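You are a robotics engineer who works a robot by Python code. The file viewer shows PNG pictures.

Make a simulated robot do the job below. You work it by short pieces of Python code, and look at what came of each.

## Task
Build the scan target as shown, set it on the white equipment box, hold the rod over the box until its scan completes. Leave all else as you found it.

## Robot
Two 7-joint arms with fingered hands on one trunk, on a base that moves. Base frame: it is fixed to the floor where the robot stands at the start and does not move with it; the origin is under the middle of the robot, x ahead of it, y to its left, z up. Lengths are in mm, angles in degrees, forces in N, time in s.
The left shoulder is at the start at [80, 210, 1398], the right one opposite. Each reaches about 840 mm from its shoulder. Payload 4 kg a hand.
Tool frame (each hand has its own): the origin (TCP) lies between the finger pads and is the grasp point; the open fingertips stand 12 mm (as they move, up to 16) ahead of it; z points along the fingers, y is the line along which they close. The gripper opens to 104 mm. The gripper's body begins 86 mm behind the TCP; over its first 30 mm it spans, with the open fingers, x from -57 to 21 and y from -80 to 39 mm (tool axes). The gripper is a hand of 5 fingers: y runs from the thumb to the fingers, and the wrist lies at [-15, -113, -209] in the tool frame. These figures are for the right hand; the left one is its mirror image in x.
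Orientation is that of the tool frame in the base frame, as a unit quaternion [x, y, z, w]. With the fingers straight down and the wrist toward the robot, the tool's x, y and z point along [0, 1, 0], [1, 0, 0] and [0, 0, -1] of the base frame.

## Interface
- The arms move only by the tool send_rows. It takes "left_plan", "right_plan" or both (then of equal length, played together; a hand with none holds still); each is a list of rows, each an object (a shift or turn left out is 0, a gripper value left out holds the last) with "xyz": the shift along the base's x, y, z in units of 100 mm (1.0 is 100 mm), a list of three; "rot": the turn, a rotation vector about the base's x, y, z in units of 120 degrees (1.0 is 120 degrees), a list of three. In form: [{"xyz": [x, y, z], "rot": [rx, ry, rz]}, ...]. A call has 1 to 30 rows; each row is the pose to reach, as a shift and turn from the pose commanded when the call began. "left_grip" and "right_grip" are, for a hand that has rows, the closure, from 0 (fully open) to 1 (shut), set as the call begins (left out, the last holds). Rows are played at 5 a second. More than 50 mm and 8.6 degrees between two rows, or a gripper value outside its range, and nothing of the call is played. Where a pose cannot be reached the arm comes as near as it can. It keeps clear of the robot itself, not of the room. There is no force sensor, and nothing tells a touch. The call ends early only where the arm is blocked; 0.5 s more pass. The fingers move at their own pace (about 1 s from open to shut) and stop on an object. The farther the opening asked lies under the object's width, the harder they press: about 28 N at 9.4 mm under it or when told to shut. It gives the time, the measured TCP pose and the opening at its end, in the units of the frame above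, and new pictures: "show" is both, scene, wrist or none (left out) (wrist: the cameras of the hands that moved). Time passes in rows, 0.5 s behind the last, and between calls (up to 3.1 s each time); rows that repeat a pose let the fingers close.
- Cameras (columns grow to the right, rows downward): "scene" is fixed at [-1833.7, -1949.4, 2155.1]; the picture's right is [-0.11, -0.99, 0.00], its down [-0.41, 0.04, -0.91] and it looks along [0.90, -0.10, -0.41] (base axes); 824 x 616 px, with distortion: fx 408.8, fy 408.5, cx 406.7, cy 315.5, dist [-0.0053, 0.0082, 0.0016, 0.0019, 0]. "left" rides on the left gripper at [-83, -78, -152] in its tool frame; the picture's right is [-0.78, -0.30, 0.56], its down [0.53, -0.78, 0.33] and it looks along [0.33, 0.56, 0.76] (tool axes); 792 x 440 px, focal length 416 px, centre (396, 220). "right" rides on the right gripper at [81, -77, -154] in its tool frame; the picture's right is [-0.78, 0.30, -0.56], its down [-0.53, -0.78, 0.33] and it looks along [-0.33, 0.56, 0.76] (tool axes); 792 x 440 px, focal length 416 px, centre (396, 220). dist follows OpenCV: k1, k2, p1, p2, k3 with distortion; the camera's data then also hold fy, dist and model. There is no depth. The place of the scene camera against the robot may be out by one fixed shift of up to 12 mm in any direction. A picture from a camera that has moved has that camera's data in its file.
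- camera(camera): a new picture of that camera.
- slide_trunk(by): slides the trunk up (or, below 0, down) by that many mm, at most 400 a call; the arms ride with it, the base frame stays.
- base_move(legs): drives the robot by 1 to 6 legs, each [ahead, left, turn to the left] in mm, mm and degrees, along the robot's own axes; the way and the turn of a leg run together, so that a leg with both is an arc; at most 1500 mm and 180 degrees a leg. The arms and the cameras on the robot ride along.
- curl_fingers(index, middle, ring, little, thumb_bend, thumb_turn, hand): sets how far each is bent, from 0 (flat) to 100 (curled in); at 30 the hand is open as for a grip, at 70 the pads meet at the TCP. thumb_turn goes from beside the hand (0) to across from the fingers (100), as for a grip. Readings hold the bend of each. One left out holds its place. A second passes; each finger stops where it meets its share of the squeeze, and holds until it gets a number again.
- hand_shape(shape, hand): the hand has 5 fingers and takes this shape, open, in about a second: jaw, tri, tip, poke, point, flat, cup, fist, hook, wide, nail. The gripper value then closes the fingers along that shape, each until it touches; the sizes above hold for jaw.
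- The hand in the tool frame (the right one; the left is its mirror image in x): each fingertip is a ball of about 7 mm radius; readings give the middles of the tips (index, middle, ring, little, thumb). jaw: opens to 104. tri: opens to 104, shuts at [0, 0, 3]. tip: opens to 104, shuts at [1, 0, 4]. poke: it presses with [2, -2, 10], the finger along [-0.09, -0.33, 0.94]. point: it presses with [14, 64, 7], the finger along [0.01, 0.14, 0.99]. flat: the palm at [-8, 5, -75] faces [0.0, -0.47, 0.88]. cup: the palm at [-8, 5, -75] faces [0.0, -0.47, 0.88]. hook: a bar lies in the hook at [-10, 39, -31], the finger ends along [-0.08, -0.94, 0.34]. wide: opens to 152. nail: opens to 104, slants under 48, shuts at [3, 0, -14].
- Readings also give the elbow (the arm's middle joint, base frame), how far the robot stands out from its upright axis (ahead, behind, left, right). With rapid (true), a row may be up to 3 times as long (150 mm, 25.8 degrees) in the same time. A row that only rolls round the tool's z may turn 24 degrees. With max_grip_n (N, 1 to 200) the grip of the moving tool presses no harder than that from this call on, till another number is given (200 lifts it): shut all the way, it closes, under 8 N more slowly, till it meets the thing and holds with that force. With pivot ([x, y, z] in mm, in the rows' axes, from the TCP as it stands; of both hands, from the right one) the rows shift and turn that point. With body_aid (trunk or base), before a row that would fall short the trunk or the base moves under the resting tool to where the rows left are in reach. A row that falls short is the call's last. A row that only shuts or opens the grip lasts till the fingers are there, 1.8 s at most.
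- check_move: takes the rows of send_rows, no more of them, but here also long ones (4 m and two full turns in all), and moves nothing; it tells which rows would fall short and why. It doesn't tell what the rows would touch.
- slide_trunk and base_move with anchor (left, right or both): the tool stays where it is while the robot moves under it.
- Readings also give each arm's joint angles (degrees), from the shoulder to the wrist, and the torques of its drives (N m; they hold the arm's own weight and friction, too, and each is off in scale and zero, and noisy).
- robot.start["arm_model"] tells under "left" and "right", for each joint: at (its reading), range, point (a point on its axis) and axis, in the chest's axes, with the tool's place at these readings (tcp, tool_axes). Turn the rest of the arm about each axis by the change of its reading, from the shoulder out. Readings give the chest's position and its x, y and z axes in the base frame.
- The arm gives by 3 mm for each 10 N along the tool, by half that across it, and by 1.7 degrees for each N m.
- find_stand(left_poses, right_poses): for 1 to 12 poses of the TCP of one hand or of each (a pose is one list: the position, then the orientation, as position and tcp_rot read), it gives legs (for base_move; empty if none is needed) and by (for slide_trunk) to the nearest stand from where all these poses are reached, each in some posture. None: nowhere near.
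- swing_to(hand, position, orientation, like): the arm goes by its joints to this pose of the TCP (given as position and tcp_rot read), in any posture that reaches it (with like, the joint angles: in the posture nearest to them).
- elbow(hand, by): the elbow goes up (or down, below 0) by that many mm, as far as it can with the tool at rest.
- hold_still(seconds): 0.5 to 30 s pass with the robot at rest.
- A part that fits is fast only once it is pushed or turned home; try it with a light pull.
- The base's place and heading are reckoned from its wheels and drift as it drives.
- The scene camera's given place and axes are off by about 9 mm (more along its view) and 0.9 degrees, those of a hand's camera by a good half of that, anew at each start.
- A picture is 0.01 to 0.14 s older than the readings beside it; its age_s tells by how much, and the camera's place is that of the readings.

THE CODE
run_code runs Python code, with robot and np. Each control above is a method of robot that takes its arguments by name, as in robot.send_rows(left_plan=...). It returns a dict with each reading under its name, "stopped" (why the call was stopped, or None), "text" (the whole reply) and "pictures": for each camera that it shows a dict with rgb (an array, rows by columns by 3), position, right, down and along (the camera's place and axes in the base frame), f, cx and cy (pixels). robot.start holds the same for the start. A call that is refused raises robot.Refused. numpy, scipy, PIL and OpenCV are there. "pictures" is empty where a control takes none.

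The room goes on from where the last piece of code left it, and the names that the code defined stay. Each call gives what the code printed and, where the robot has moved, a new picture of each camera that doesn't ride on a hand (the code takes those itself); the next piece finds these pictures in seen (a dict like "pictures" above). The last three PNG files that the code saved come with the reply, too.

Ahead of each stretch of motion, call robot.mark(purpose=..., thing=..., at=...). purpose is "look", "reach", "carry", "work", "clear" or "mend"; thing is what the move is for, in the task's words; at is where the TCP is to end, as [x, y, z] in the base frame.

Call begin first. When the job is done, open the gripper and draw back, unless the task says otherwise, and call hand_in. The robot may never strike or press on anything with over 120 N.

Request:
begin()

```text
The code runs in /workdir/runs/start0.
clock: 0.0
left_position: [408.7, 127.7, 1406.0]
left_tcp_rot: [0.707, 0.707, -0.001, 0.0]
left_opening: 103.5
left_shape: jaw
left_bend: [30.0, 30.0, 30.0, 30.0, 30.0, 97.0]
left_fingertips: [[-6.4, 58.3, 3.1], [10.6, 58.7, 3.5], [27.8, 60.0, 0.2], [43.5, 57.3, -19.3], [-0.3, -59.0, 2.8]]
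left_joint angles: [37.8, 104.7, -45.5, 110.2, 82.5, -115.4, 67.8]
left_joint torques: [-0.23, 12.01, 2.81, -1.92, -0.56, 0.44, -0.16]
left_elbow: [301.8, 401.5, 1462.1]
right_position: [510.9, -334.7, 1335.0]
right_tcp_rot: [0.707, 0.707, -0.001, -0.001]
right_opening: 103.4
right_shape: jaw
right_bend: [30.0, 30.0, 30.0, 30.0, 30.0, 97.0]
right_fingertips: [[5.7, 56.9, 3.1], [-10.3, 59.1, 4.0], [-28.2, 59.0, 0.4], [-43.1, 57.5, -18.4], [-0.2, -60.0, 1.6]]
right_joint angles: [54.9, 76.1, -39.6, 95.8, 58.5, -105.7, 17.8]
right_joint torques: [0.68, 12.08, 4.51, 1.09, -0.08, 0.79, 0.19]
right_elbow: [234.4, -450.2, 1311.0]
trunk travel left (down, up): [-773.0, 67.0]
robot x, y, heading: [-1.6, 0.9, 0.1]
stands out: [586.0, 270.0, 474.0, 526.0]
chest position: [3.3, -0.1, 1397.7]
chest axes: [[1.0, 0.0, -0.0026], [0.0, 1.0, 0.0005], [0.0026, -0.0005, 1.0]]
at 0 s; pictures: scene
```

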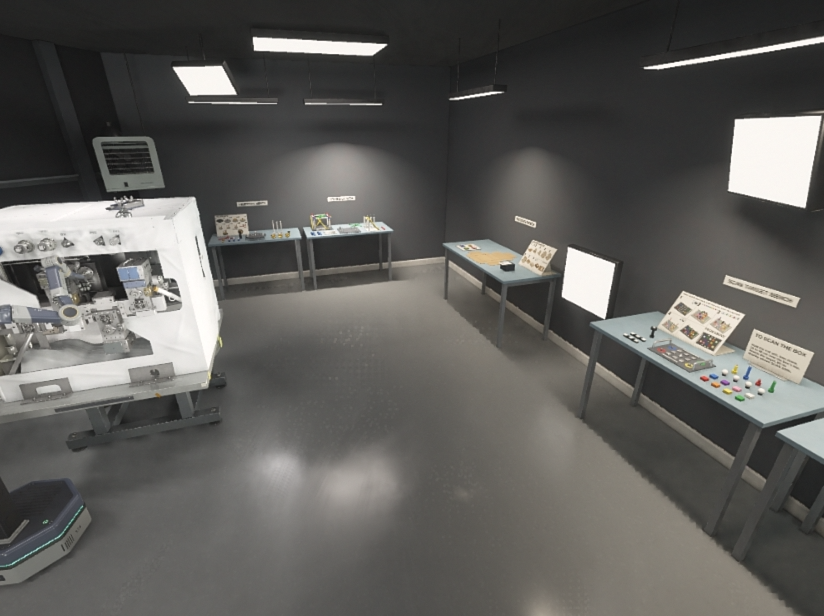

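```python
from PIL import Image
import json
print(robot.start.keys())
print(json.dumps(robot.start['arm_model'],default=str))
P={}
for c in ['scene','left','right']:
    r=robot.camera(camera=c)
    p=r['pictures'][c]
    P[c]=p
    print(c,{k:v for k,v in p.items() if k!='rgb'})
Image.fromarray(P['left']['rgb']).save('l.png')
Image.fromarray(P['right']['rgb']).save('r.png')
im=Image.fromarray(P['scene']['rgb'])
im.crop((580,260,824,460)).resize((1464,1200),Image.LANCZOS).save('s.png')
```

```text
dict_keys(['stopped', 'text', 'clock', 'left_position', 'left_tcp_rot', 'left_opening', 'left_shape', 'left_bend', 'left_fingertips', 'left_joint angles', 'left_joint torques', 'left_elbow', 'right_position', 'right_tcp_rot', 'right_opening', 'right_shape', 'right_bend', 'right_fingertips', 'right_joint angles', 'right_joint torques', 'right_elbow', 'trunk travel left (down, up)', 'robot x, y, heading', 'stands out', 'chest position', 'chest axes', 'pictures', 'arm_model'])
{"left": {"at": [37.77, 104.72, -45.53, 110.21, 82.54, -115.41, 67.79], "range": [[-107.0, 107.0], [-66.0, 124.0], [-147.0, 147.0], [2.0, 147.0], [-164.0, 164.0], [-115.0, 115.0], [-172.0, 172.0]], "point": [[76.2, 210.7, 70.2], [76.4, 210.7, 0.2], [145.1, 264.0, 23.2], [299.7, 401.9, 63.3], [284.5, 315.2, 106.5], [287.1, 144.6, 218.4], [329.4, 144.6, 162.7]], "axis": [[-0.0026, 0.0005, 1.0], [0.6125, -0.7905, 0.002], [-0.7639, -0.5925, -0.2558], [0.5742, -0.4431, -0.6885], [-0.0126, 0.836, -0.5485], [-0.7372, -0.3784, -0.5598], [-0.6048, 0.0002, 0.7963]], "slides": [false, false, false, false, false, false, false], "tcp": [401.3, 129.6, 9.6], "tool_axes": [[-0.0002, 1.0, -0.0004], [1.0, 0.0002, 0.0038], [0.0038, -0.0004, -1.0]]}, "right": {"at": [54.88, 76.12, -39.58, 95.75, 58.47, -105.67, 17.77], "range":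 [[-107.0, 107.0], [-66.0, 124.0], [-147.0, 147.0], [2.0, 147.0], [-164.0, 164.0], [-115.0, 115.0], [-172.0, 172.0]], "point": [[76.2, -209.3, 70.4], [76.4, -209.3, 0.4], [126.7, -280.8, -21.0], [231.6, -451.9, -86.0], [273.6, -408.3, -8.9], [389.2, -348.3, 148.2], [431.5, -348.3, 92.4]], "axis": [[0.0026, -0.0005, -1.0], [-0.818, -0.5753, -0.0018], [0.5591, -0.7942, -0.2381], [-0.5441, -0.5681, 0.6174], [0.5664, 0.2941, 0.7698], [0.2431, -0.9522, 0.185], [0.6052, -0.0002, -0.7961]], "slides": [false, false, false, false, false, false, false], "tcp": [503.5, -333.3, -60.6], "tool_axes": [[-0.0001, 1.0, -0.0003], [1.0, 0.0001, 0.0042], [0.0042, -0.0003, -1.0]]}}
scene {'position': array([-1833.7, -1949.4,  2155.1]), 'right': array([-0.1073, -0.9942,  0.    ]), 'down': array([-0.412 ,  0.0445, -0.9101]), 'along': array([ 0.9048, -0.0977, -0.4144]), 'f': 408.8, 'cx': 406.7, 'cy': 315.5, 'fy': 408.5, 'dist': array([-0.0053,  0.0082,  0.0016,  0.0019,  0.    ]), 'model': 'radial', 'age_s': 0.112}
left {'position': array([ 327.9,   45.5, 1556.7]), 'right': array([-0.2962, -0.7758, -0.5571]), 'down': array([-0.7777,  0.5345, -0.3308]), 'along': array([ 0.5545,  0.3353, -0.7617]), 'f': 416.2, 'cx': 396.0, 'cy': 220.0, 'age_s': 0.047}
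right {'position': array([ 433.3, -254. , 1487.8]), 'right': array([ 0.2975, -0.7768,  0.5551]), 'down': array([-0.7772, -0.5348, -0.3318]), 'along': array([ 0.5546, -0.3327, -0.7627]), 'f': 416.2, 'cx': 396.0, 'cy': 220.0, 'age_s': 0.031}
at 0 s; pictures: l.png, r.png, s.png
```

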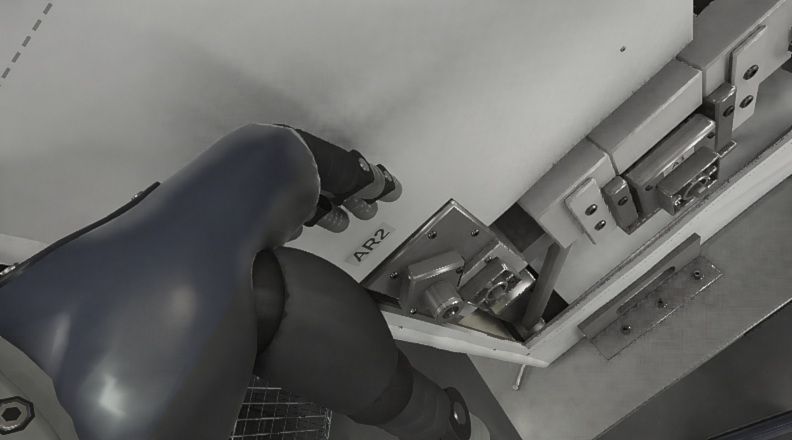

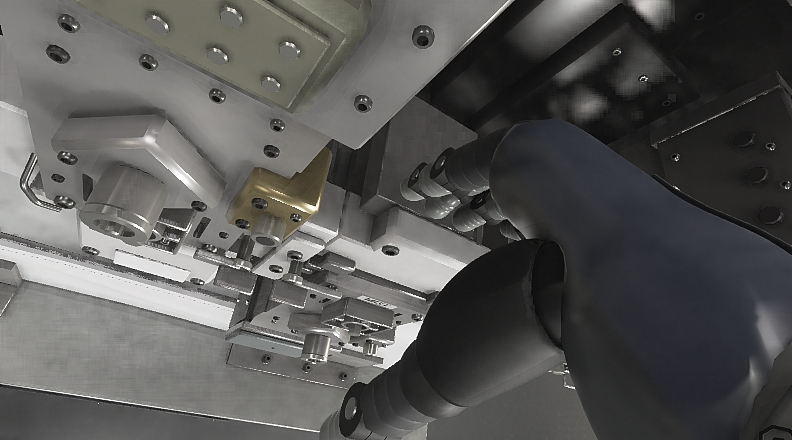

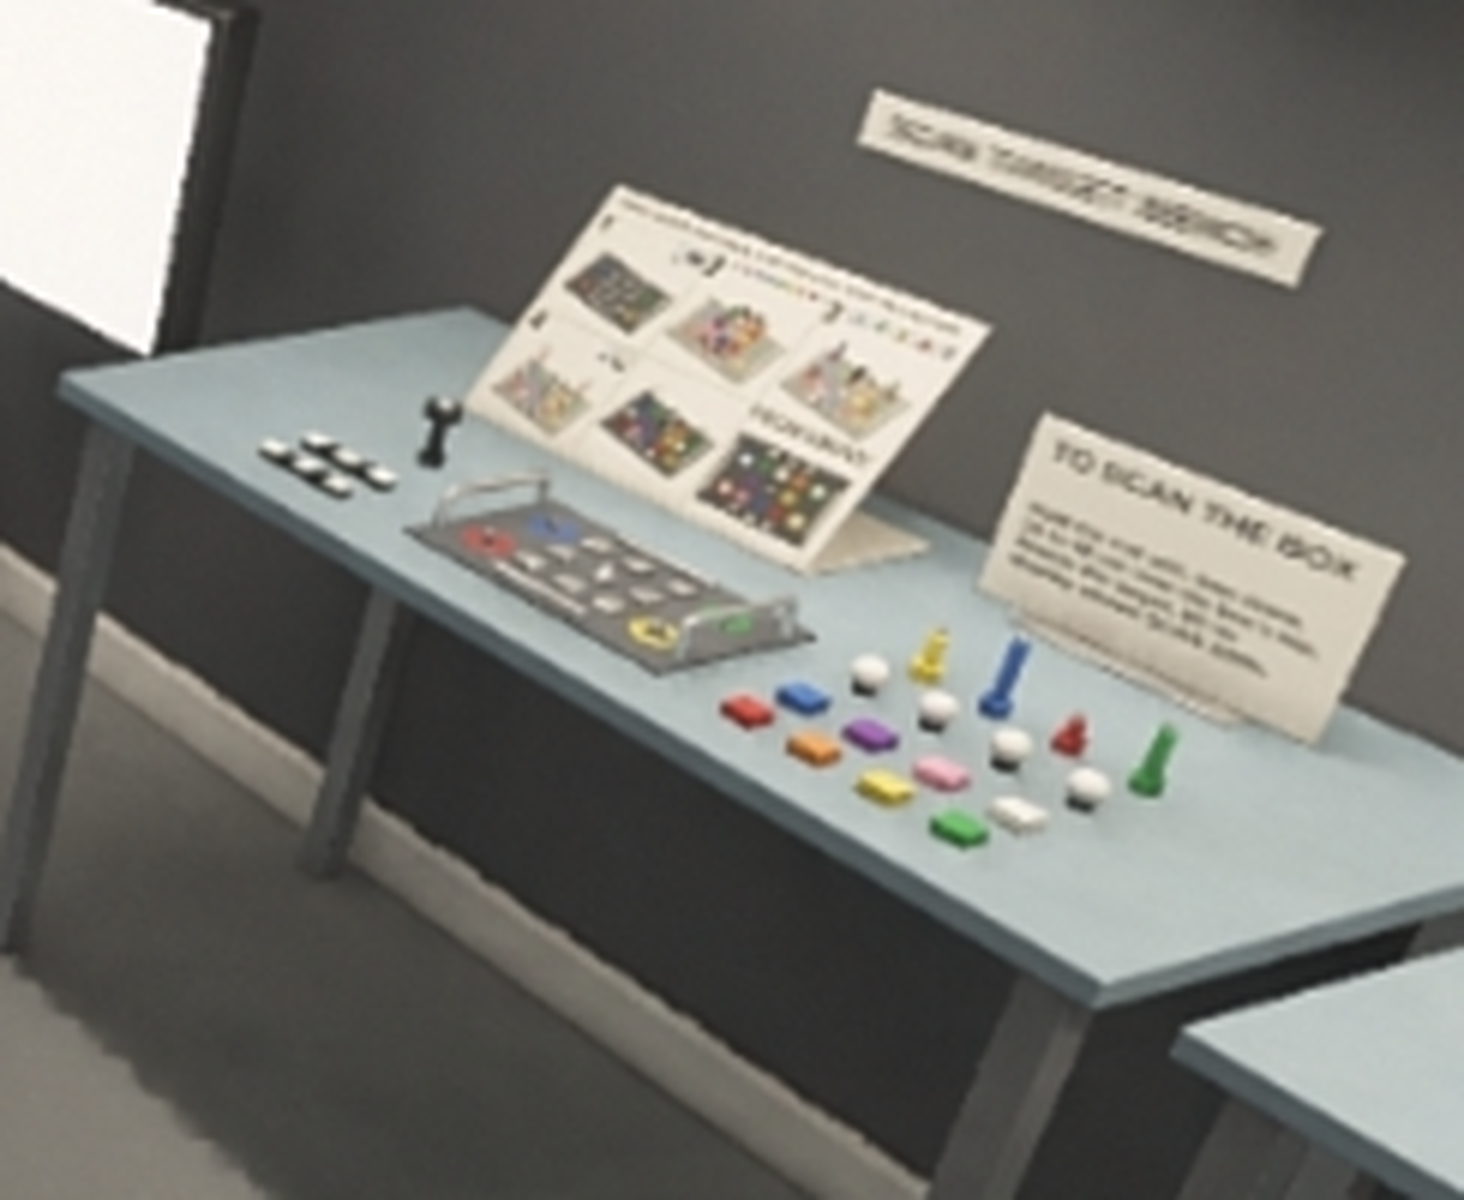

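```python
def avg(c,n=6):
    a=[robot.camera(camera=c)['pictures'][c] for i in range(n)]
    p=dict(a[-1]); p['rgb']=np.mean([x['rgb'].astype(float) for x in a],0).round().astype(np.uint8)
    return p
def crop(p,box,s,name):
    im=Image.fromarray(p['rgb']).crop(box)
    im.resize((int(im.width*s),int(im.height*s)),Image.BICUBIC).save(name)
S0=avg('scene')
crop(S0,(0,120,260,600),3,'a.png')
crop(S0,(190,180,410,300),6,'b.png')
crop(S0,(430,200,600,350),6,'c.png')
print(robot.camera(camera='scene')['text'])
```

```text
taken
at 0 s; pictures: a.png, b.png, c.png
```

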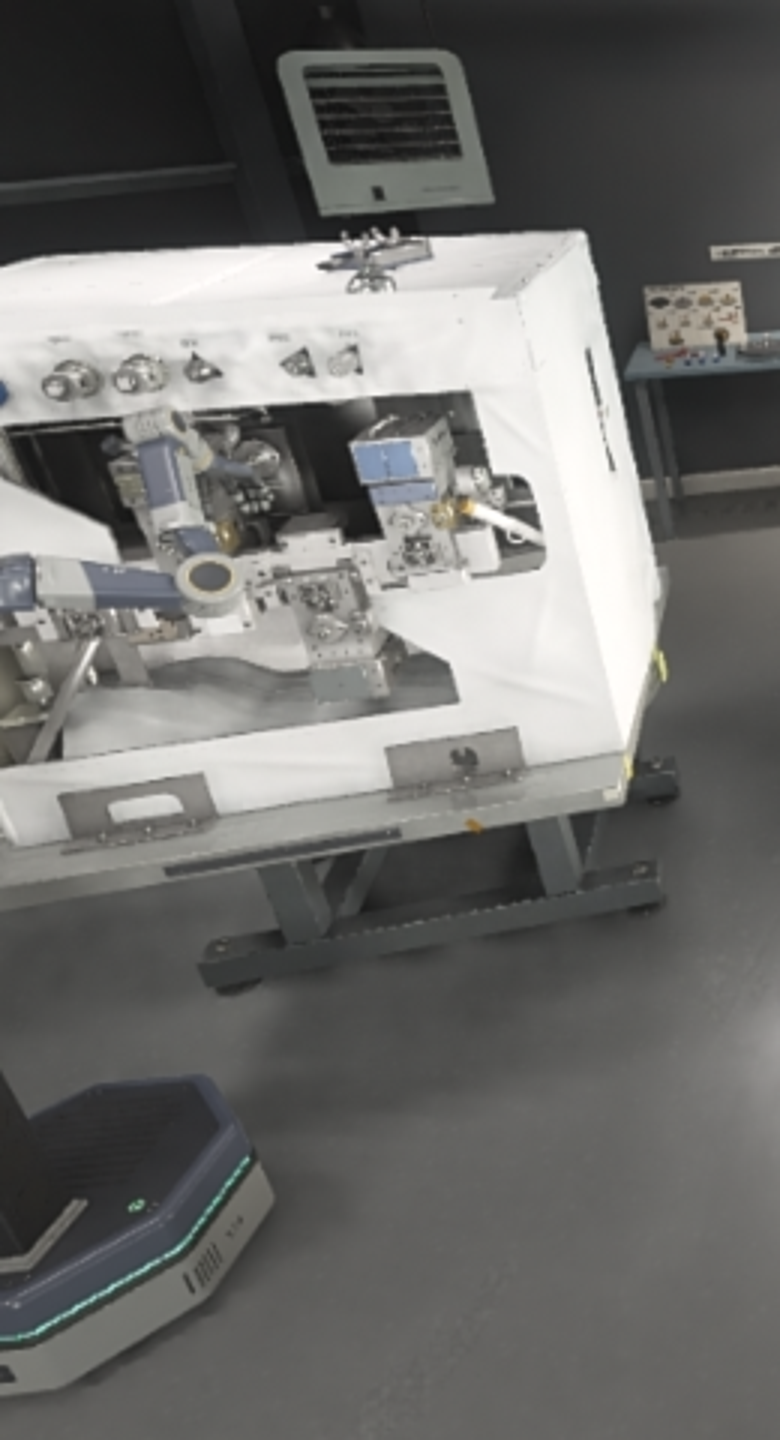

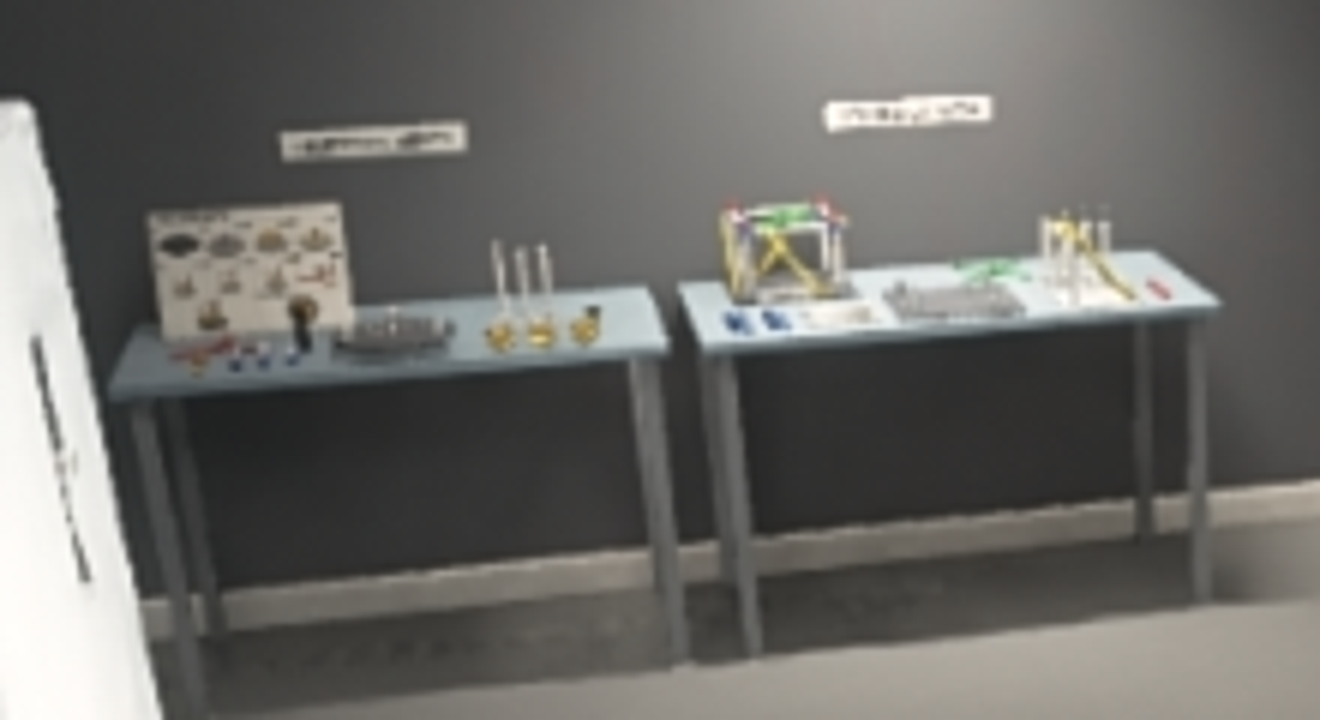

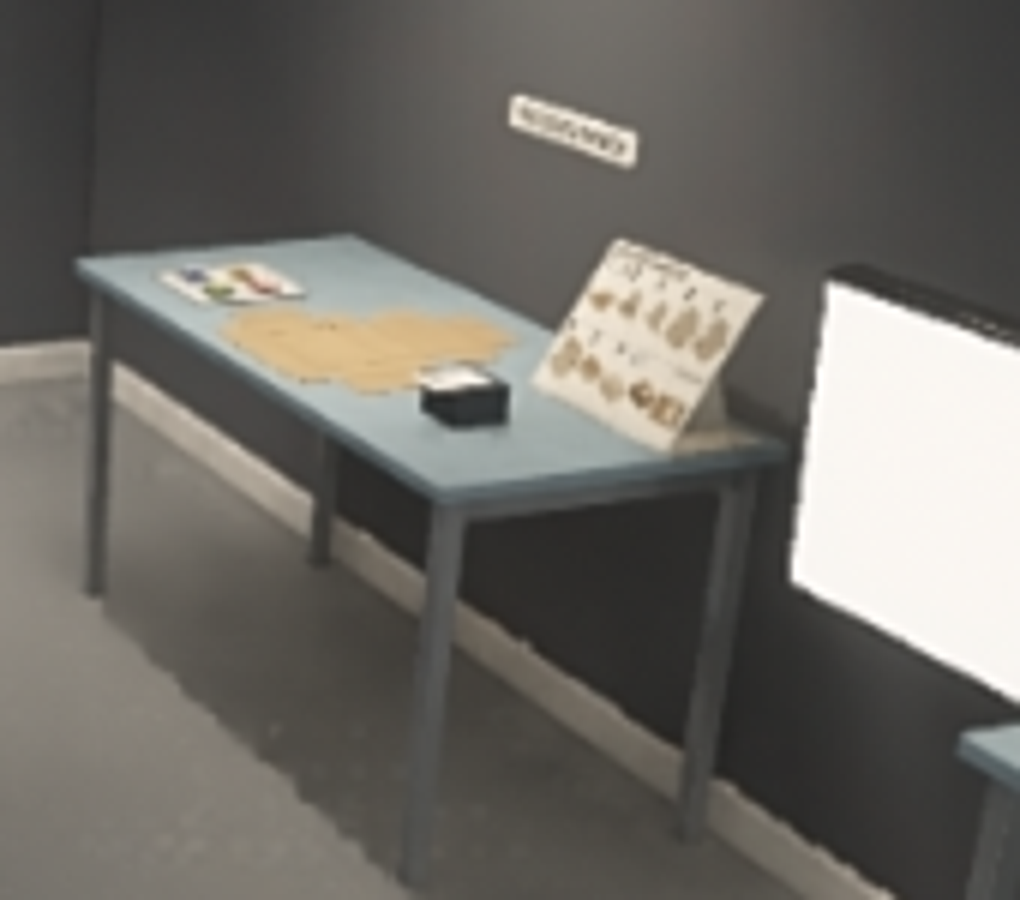

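```python
import cv2
from scipy.spatial.transform import Rotation as R
np.set_printoptions(precision=1,suppress=True,linewidth=150)
def ray(p,u,v):
    if 'dist' in p:
        K=np.array([[p['f'],0,p['cx']],[0,p['fy'],p['cy']],[0,0,1]])
        x,y=cv2.undistortPoints(np.array([[[u,v]]],float),K,np.array(p['dist']))[0,0]
    else:
        x=(u-p['cx'])/p['f'];y=(v-p['cy'])/p['f']
    d=x*np.array(p['right'])+y*np.array(p['down'])+np.array(p['along'])
    return np.array(p['position'],float),d/np.linalg.norm(d)
def onz(p,u,v,z):
    o,d=ray(p,u,v); return o+d*(z-o[2])/d[2]
def onax(p,u,v,ax,val):
    o,d=ray(p,u,v); return o+d*(val-o[ax])/d[ax]
def proj(p,X):
    X=np.array(X,float)-p['position']
    c=np.stack([X@p['right'],X@p['down'],X@p['along']],-1)
    if 'dist' in p:
        K=np.array([[p['f'],0,p['cx']],[0,p['fy'],p['cy']],[0,0,1]])
        return cv2.projectPoints(c.reshape(-1,3),np.zeros(3),np.zeros(3),K,np.array(p['dist']))[0].reshape(c.shape[:-1]+(2,))
    return np.stack([p['cx']+p['f']*c[...,0]/c[...,2],p['cy']+p['f']*c[...,1]/c[...,2]],-1)
def tri(obs):
    A=np.zeros((3,3));b=np.zeros(3)
    for p,u,v in obs:
        o,d=ray(p,u,v);M=np.eye(3)-np.outer(d,d);A+=M;b+=M@o
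    X=np.linalg.solve(A,b)
    return X,[np.round(proj(p,X)-[u,v],1) for p,u,v in obs]
print('leg feet',onz(S0,581,418,0),onz(S0,710,533,0),onz(S0,633,405,0),onz(S0,738,559,0))
for z in [750,800,850,900,950]:
    print(z,onz(S0,590,323,z),onz(S0,763,425,z),onz(S0,658,311,z),onz(S0,776,432,z))
print('box stand',onz(S0,75,450,0),onz(S0,215,423,0),onz(S0,220,387,0))
print(proj(S0,[[408,127,1406],[510,-334,1335],[234,-450,1311],[0,0,0]]))
crop(S0,(60,180,220,260),8,'a.png')
crop(S0,(700,310,824,470),8,'b.png')
crop(S0,(610,280,750,380),10,'c.png')
```

```text
leg feet [  704.3 -3659.      0. ] [ -369.2 -3890.4     0. ] [  823.6 -4187.9     0. ] [ -529.6 -3918.3     0. ]
750 [  936.6 -3716.7   750. ] [ -328.5 -3976.7   750. ] [ 1102.1 -4412.    750. ] [ -384.  -3993.3   750. ]
800 [  838.  -3653.8   800. ] [ -382.  -3904.5   800. ] [  997.7 -4324.4   800. ] [ -435.6 -3920.6   800. ]
850 [  739.4 -3590.9   850. ] [ -435.6 -3832.4   850. ] [  893.2 -4236.7   850. ] [ -487.2 -3847.9   850. ]
900 [  640.8 -3528.    900. ] [ -489.2 -3760.3   900. ] [  788.7 -4149.1   900. ] [ -538.8 -3775.1   900. ]
950 [  542.2 -3465.1   950. ] [ -542.7 -3688.1   950. ] [  684.2 -4061.5   950. ] [ -590.4 -3702.4   950. ]
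box stand [755.  244.3   0. ] [ 957.3 -691.7    0. ] [1479.2 -576.3    0. ]
[[-33.9 287.7]
 [ 78.5 289.9]
 [ 70.7 312.6]
 [ 37.1 540.4]]
at 0 s; pictures: a.png, b.png, c.png
```

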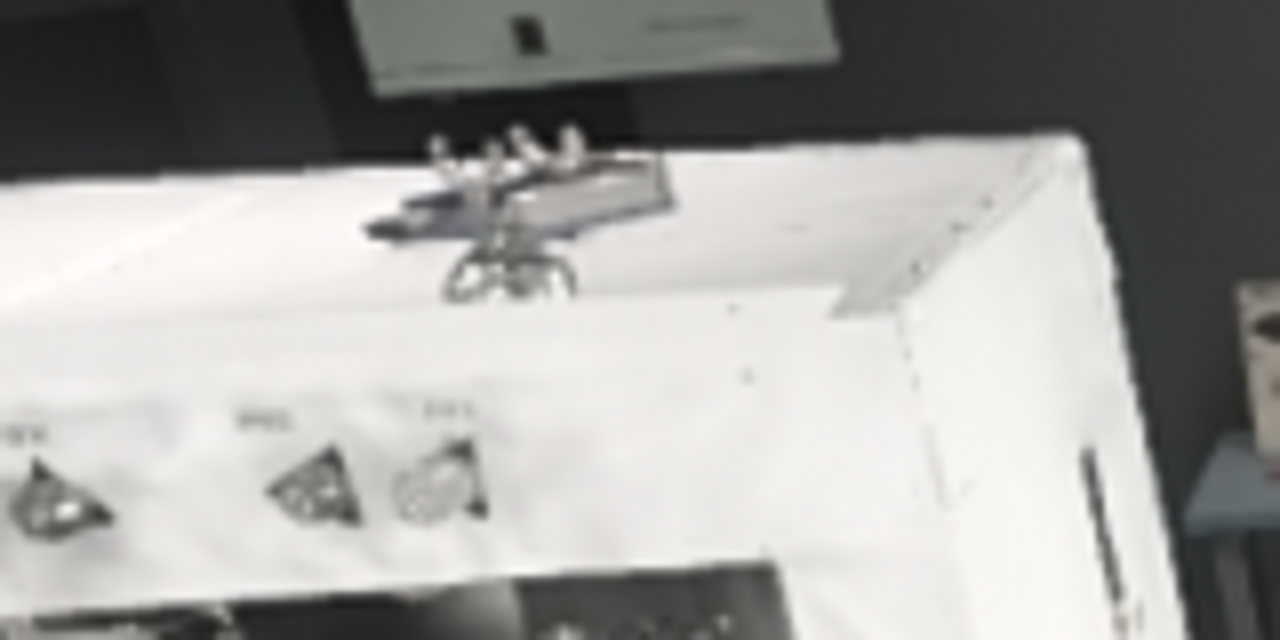

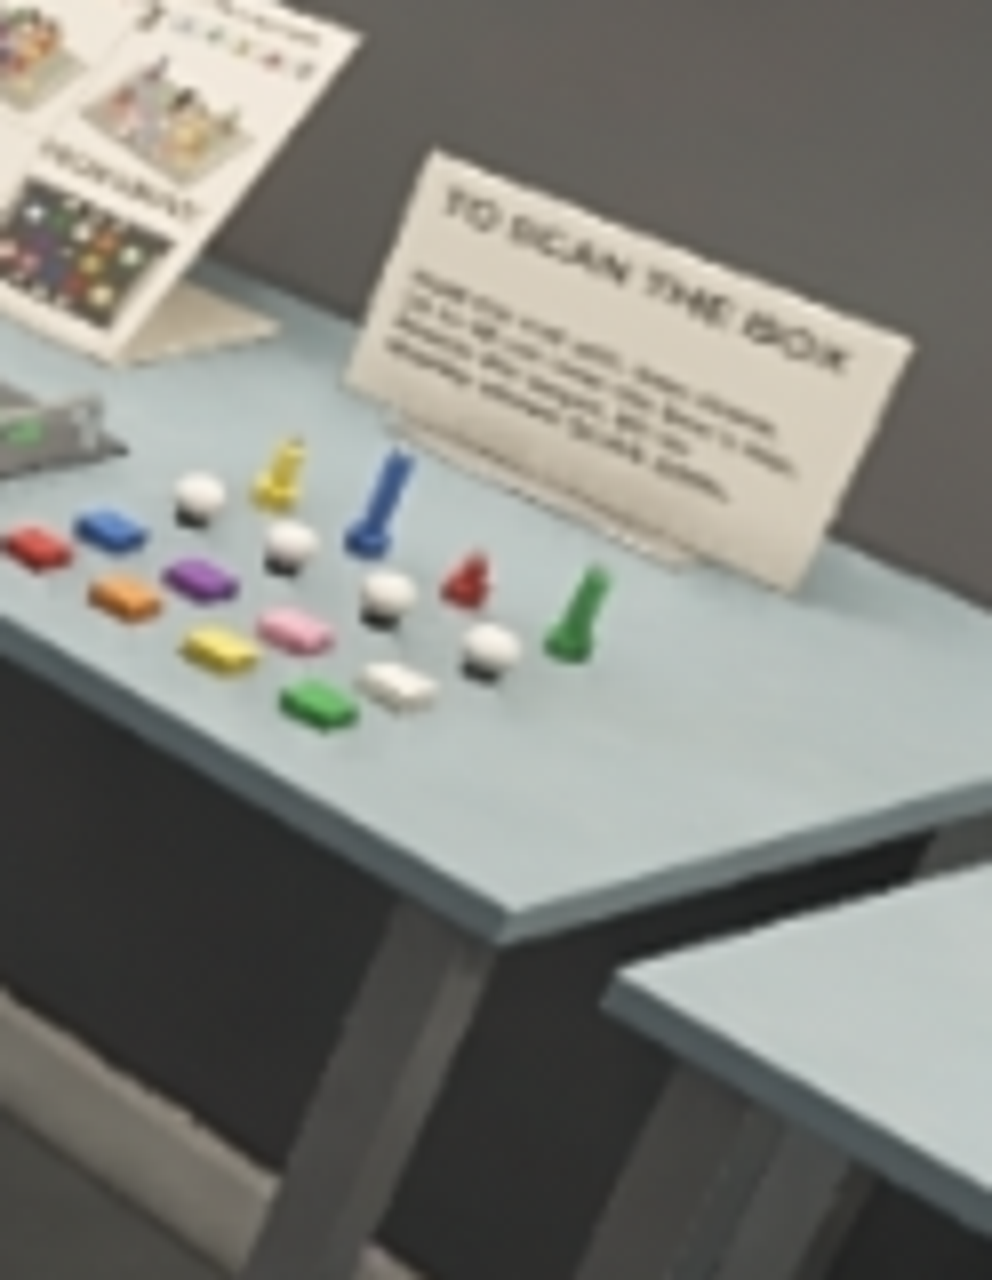

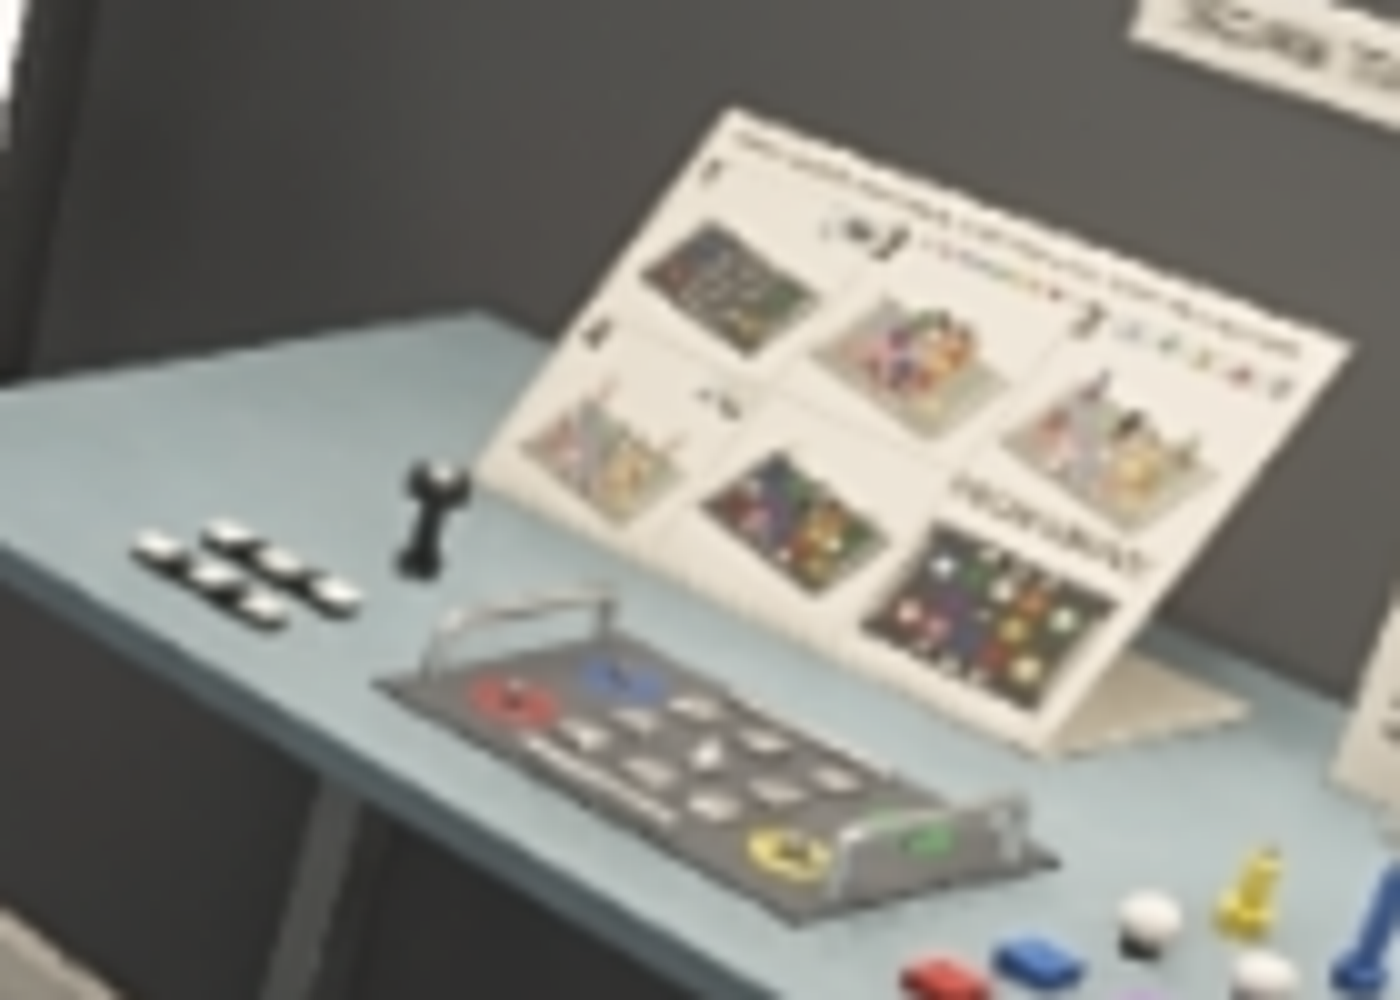

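```python
L0=avg('left');R0=avg('right')
print(tri([(S0,48.7,388.5),(L0,660,274)]))
for z in [600,650,700,750,800]:
    print(z,onz(S0,0,408,z),onz(S0,207,380,z),onz(S0,222,310,z))
crop(L0,(500,180,792,440),4,'a.png')
crop(S0,(0,330,230,460),6,'b.png')
print(robot.start['text'])
```

```text
(array([502.7,  -1.5, 716.7]), [array([ 4.4, -2.4]), array([-2.7, 13.4])])
600 [475.9 319.7 600. ] [ 653.1 -844.3  600. ] [1878.4 -585.6  600. ]
650 [401.6 246.7 650. ] [ 573.2 -879.8  650. ] [1759.  -629.4  650. ]
700 [327.3 173.8 700. ] [ 493.2 -915.3  700. ] [1639.6 -673.3  700. ]
750 [253.1 100.8 750. ] [ 413.3 -950.9  750. ] [1520.3 -717.1  750. ]
800 [178.8  27.8 800. ] [ 333.3 -986.4  800. ] [1400.9 -761.   800. ]
clock: 0.0
left_position: [408.7, 127.7, 1406.0]
left_tcp_rot: [0.707, 0.707, -0.001, 0.0]
left_opening: 103.5
left_shape: jaw
left_bend: [30.0, 30.0, 30.0, 30.0, 30.0, 97.0]
left_fingertips: [[-6.4, 58.3, 3.1], [10.6, 58.7, 3.5], [27.8, 60.0, 0.2], [43.5, 57.3, -19.3], [-0.3, -59.0, 2.8]]
left_joint angles: [37.8, 104.7, -45.5, 110.2, 82.5, -115.4, 67.8]
left_joint torques: [-0.23, 12.01, 2.81, -1.92, -0.56, 0.44, -0.16]
left_elbow: [301.8, 401.5, 1462.1]
right_position: [510.9, -334.7, 1335.0]
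right_tcp_rot: [0.707, 0.707, -0.001, -0.001]
right_opening: 103.4
right_shape: jaw
right_bend: [30.0, 30.0, 30.0, 30.0, 30.0, 97.0]
right_fingertips: [[5.7, 56.9, 3.1], [-10.3, 59.1, 4.0], [-28.2, 59.0, 0.4], [-43.1, 57.5, -18.4], [-0.2, -60.0, 1.6]]
right_joint angles: [54.9, 76.1, -39.6, 95.8, 58.5, -105.7, 17.8]
right_joint torques: [0.68, 12.08, 4.51, 1.09, -0.08, 0.79, 0.19]
right_elbow: [234.4, -450.2, 1311.0]
trunk travel left (down, up): [-773.0, 67.0]
robot x, y, heading: [-1.6, 0.9, 0.1]
stands out: [586.0, 270.0, 474.0, 526.0]
chest position: [3.3, -0.1, 1397.7]
chest axes: [[1.0, 0.0, -0.0026], [0.0, 1.0, 0.0005], [0.0026, -0.0005, 1.0]]
at 0 s; pictures: a.png, b.png
```

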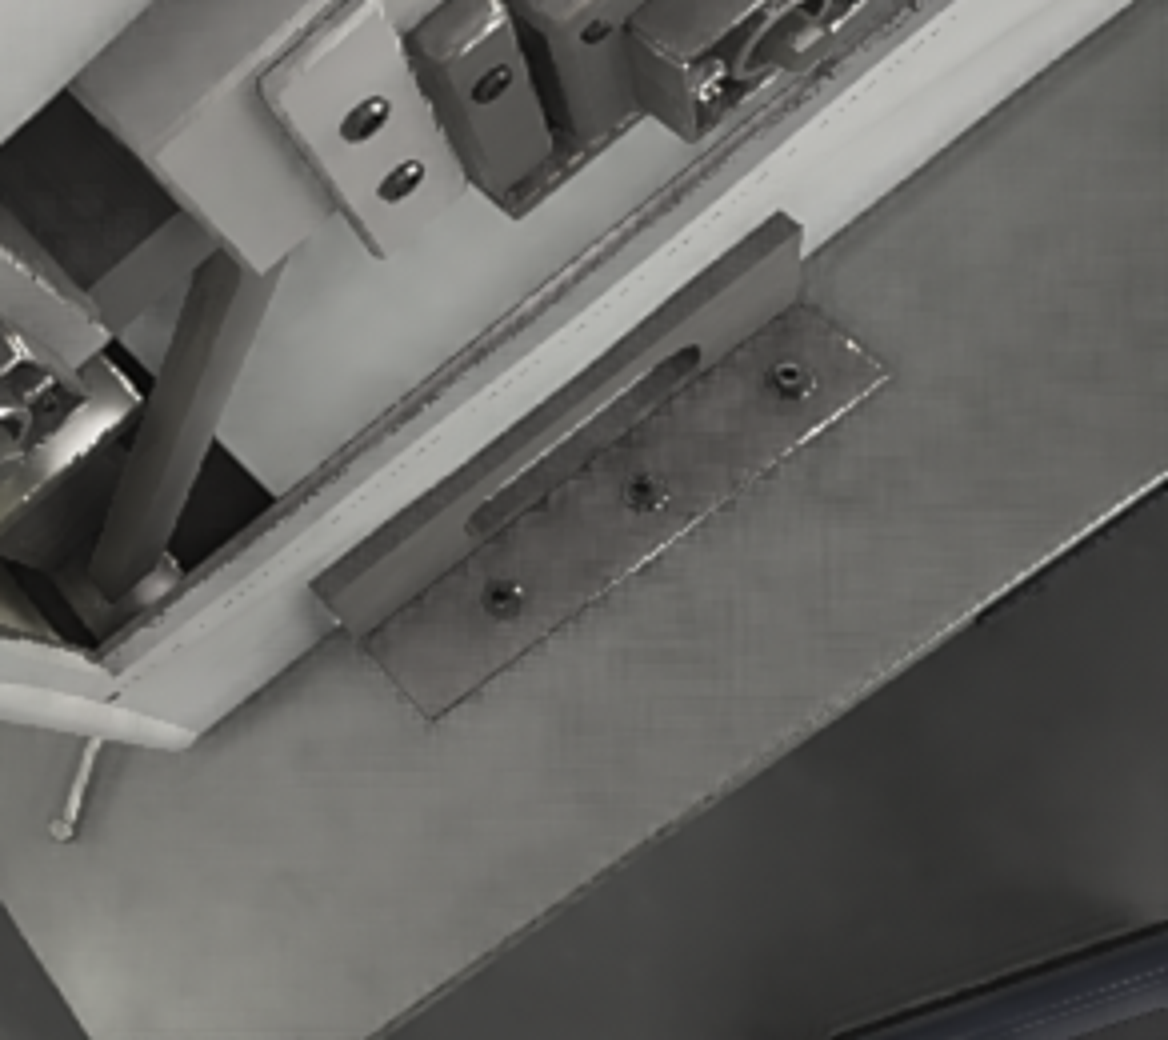

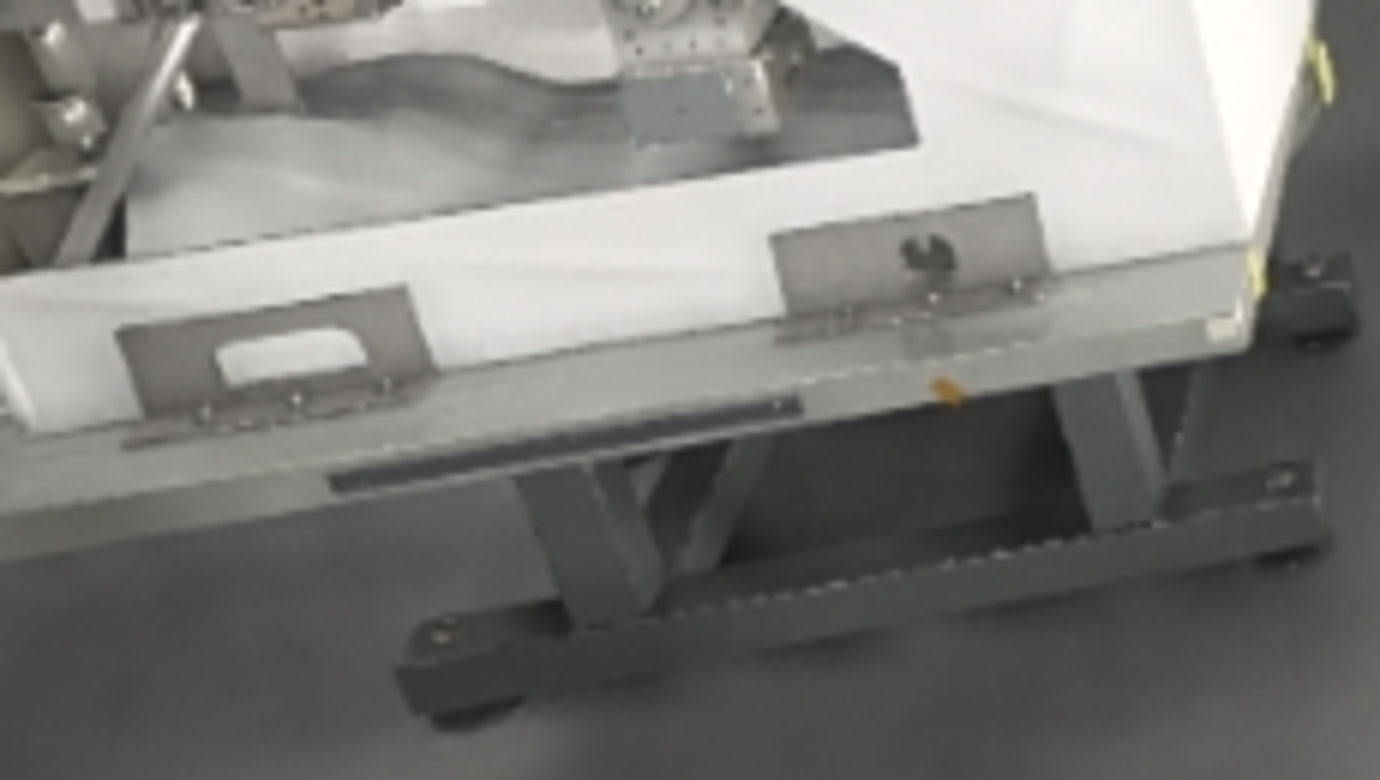

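```python
A=onz(S0,590,323,850);B=onz(S0,763,425,850)
ey=(A-B)/np.linalg.norm(A-B); ex=np.array([ey[1],-ey[0],0]); print(ex,np.degrees(np.arctan2(ex[1],ex[0])),np.linalg.norm(A-B))
O=(A+B)/2;O[2]=0;print(O)
def tb(X): X=np.array(X)-O; return np.array([X@ex,X@ey,X[2]])
for n,(u,v,z) in dict(pl1=(647.2,348.3,855),pl2=(689.5,372.3,855),pl3=(716,366,855),pl4=(670.5,342,855),t1=(625.7,334.7,860),t6=(643.8,339.5,860),post=(651.8,337.2,850),cardL=(657.5,327.5,850),cardR=(714.5,355.5,850),red=(704.6,378.4,860),green=(739.8,397.8,860),blue=(713.8,376.2,860),white=(749.7,395.6,860),ball1=(724.5,375.3,850),ball4=(760.5,394.5,850),yp=(734.7,373,850),gp=(771,391.5,850),c2L=(743.2,358,850),c2R=(799,384,850),back=(658,311,850)).items():
    print(n,tb(onz(S0,u,v,z)))
AM=robot.start['arm_model']
def fk(h,q):
    m=AM[h];Rm=np.eye(3);t=np.zeros(3);pts=[];axs=[]
    for i in range(7):
        a=np.array(m['axis'][i]);a/=np.linalg.norm(a);p=np.array(m['point'][i])
        pts.append(Rm@p+t);axs.append(Rm@a)
        Ri=R.from_rotvec(a*np.radians(q[i]-m['at'][i])).as_matrix()
        t=Rm@(p-Ri@p)+t;Rm=Rm@Ri
    T=np.array(m['tool_axes']).T
    return Rm@np.array(m['tcp'])+t,Rm@T,np.array(pts),np.array(axs)
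for h in ['left','right']:
    p,T,pts,_=fk(h,AM[h]['at']);print(p,np.linalg.norm(pts[3]-pts[1]),np.linalg.norm(pts[5]-pts[3]),T.T@(pts[5]-p))
```

```text
[ 0.2 -1.   0. ] -78.3867316912656 1199.5545747676035
[  151.9 -3711.7     0. ]
pl1 [ 81.1 161.9 855. ]
pl2 [  81.3 -141.   855. ]
pl3 [ 296.8 -135.1  855. ]
pl4 [300.7 183.6 855. ]
t1 [ 88.5 352.7 860. ]
t6 [150.4 258.7 860. ]
post [247.9 283.2 850. ]
cardL [412.4 390.3 850. ]
cardR [418.5 -32.8 850. ]
red [  96.4 -221.3  860. ]
green [  99.5 -415.6  860. ]
blue [ 168.2 -219.9  860. ]
white [ 169.5 -416.9  860. ]
ball1 [ 254.2 -220.7  850. ]
ball4 [ 252.8 -417.7  850. ]
yp [ 335.2 -220.2  850. ]
gp [ 336.3 -414.7  850. ]
c2L [ 559.2 -109.2  850. ]
c2R [ 562.7 -409.4  850. ]
back [663.6 620.4 850. ]
[401.3 129.6   9.6] 300.66915372216016 300.6959594008539 [  14.9 -113.4 -209.2]
[ 503.5 -333.3  -60.6] 300.6771690700842 300.6997838376343 [ -15.1 -113.4 -209.3]
at 0 s; pictures: none, as the robot has not moved
```

```python
robot.mark(purpose="reach",thing="scan target parts on the bench",at=[-100,-3900,1300])
r=robot.base_move(legs=[[-350,-100,-15],[200,-300,-63.5],[1500,0,0]])
print(r['text'])
```

```text
clock: 14.1
left_position: [37.7, -2314.8, 1405.4]
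left_tcp_rot: [0.996, 0.092, 0.002, -0.002]
left_opening: 103.5
left_shape: jaw
left_bend: [30.0, 30.0, 30.0, 30.0, 30.0, 97.0]
left_fingertips: [[-6.4, 58.3, 3.1], [10.6, 58.7, 3.5], [27.8, 60.0, 0.2], [43.5, 57.3, -19.3], [-0.3, -59.0, 2.8]]
left_joint angles: [37.8, 104.8, -45.5, 110.2, 82.7, -115.5, 67.9]
left_joint torques: [-0.27, 12.3, 3.0, -1.74, -0.51, 0.37, -0.1]
left_elbow: [285.5, -2160.8, 1458.0]
right_position: [-397.7, -2500.0, 1333.2]
right_tcp_rot: [0.996, 0.092, 0.001, -0.002]
right_opening: 103.4
right_shape: jaw
right_bend: [30.0, 30.0, 30.0, 30.0, 30.0, 97.0]
right_fingertips: [[5.7, 56.9, 3.1], [-10.3, 59.1, 4.0], [-28.2, 59.0, 0.4], [-43.1, 57.5, -18.4], [-0.2, -60.0, 1.6]]
right_joint angles: [54.9, 76.1, -39.5, 95.8, 58.5, -105.8, 17.8]
right_joint torques: [1.03, 12.29, 4.47, 1.36, -0.05, 0.74, 0.2]
right_elbow: [-564.6, -2248.8, 1312.6]
trunk travel left (down, up): [-773.0, 67.0]
robot x, y, heading: [-165.3, -1937.7, -79.7]
stands out: [587.0, 270.0, 474.0, 526.0]
chest position: [-163.4, -1941.9, 1397.4]
chest axes: [[0.183, -0.9831, -0.0035], [0.9831, 0.183, 0.0005], [0.0002, -0.0036, 1.0]]
at 14 s; pictures: scene
```

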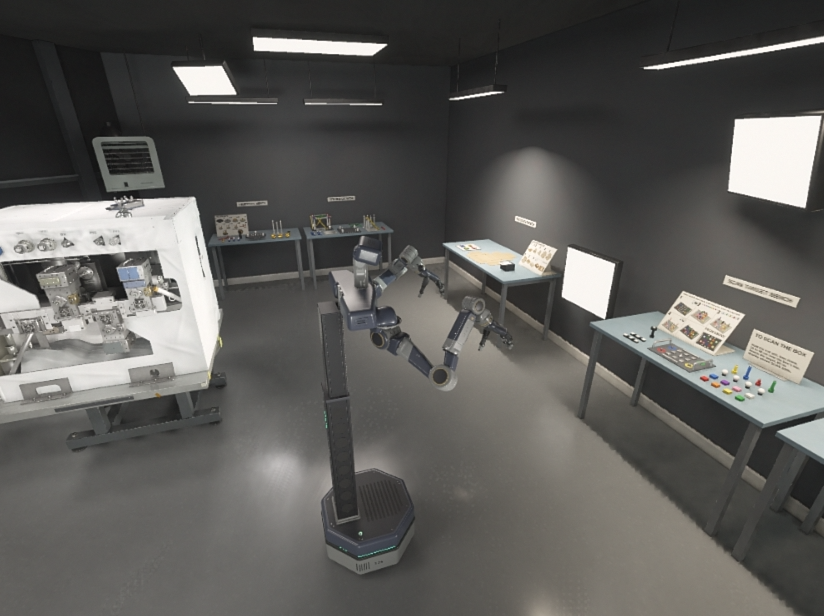

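```python
S1=avg('scene')
from PIL import ImageDraw
def overlay(p,pts,box,s,name,lines=None):
    im=Image.fromarray(p['rgb']).crop(box); im=im.resize((int(im.width*s),int(im.height*s)),Image.BICUBIC)
    d=ImageDraw.Draw(im)
    f=lambda X:(proj(p,X)+0.5-np.array(box[:2]))*s
    for X in pts:
        u,v=f(X); d.line([u-4,v,u+4,v],fill=(255,0,0));d.line([u,v-4,u,v+4],fill=(255,0,0))
    for L in (lines or []):
        d.line([tuple(f(X)) for X in L],fill=(0,255,255))
    im.save(name); return im
def tips(r,h):
    return np.array(r[h+'_position'])+R.from_quat(r[h+'_tcp_rot']).apply(r[h+'_fingertips'])
overlay(S1,list(tips(r,'left'))+list(tips(r,'right'))+[r['left_elbow'],r['right_elbow']],(360,230,540,400),6,'a.png')
crop(S1,(0,180,230,440),5,'b.png')
print(tb([-165.3,-1937.7,0]))
```

```text
[-1801.5    46.4     0. ]
at 14 s; pictures: a.png, b.png
```

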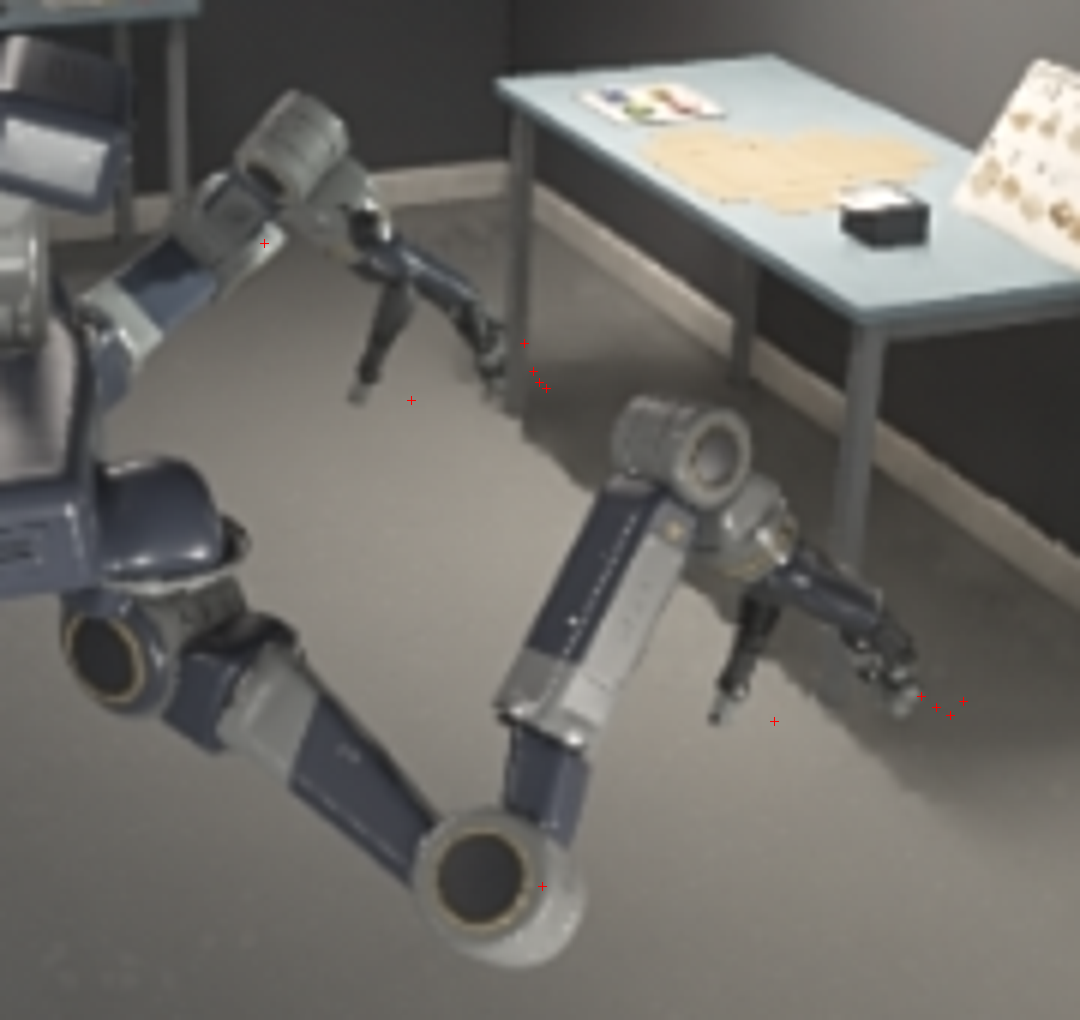

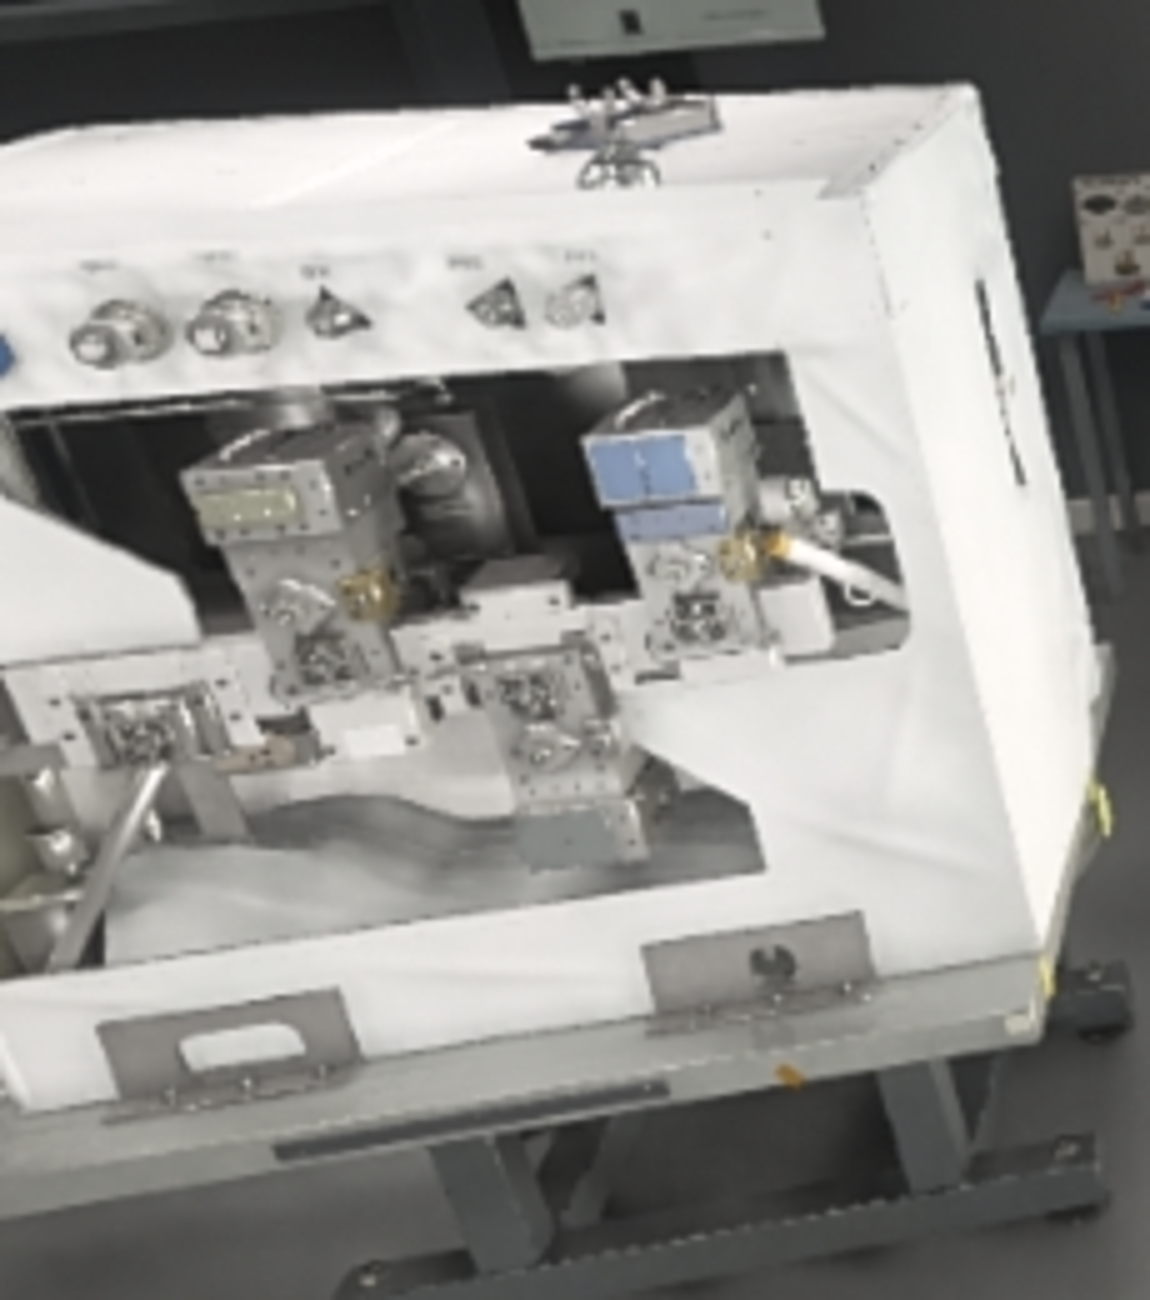

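```python
robot.mark(purpose="reach",thing="scan target parts on the bench",at=[-100,-3980,1330])
r=robot.base_move(legs=[[1545,-50,1.3]])
print(r['text'])
L1=avg('left');R1=avg('right')
crop(L1,(0,0,792,440),2,'l.png');crop(R1,(0,0,792,440),2,'r.png')
```

```text
Traceback (most recent call last):
  File "code8", line 3, in <module>
    r=robot.base_move(legs=[[1545,-50,1.3]])
Refused: 1545 is not a number from -1500 to 1500
at 14 s; pictures: none, as the robot has not moved
```

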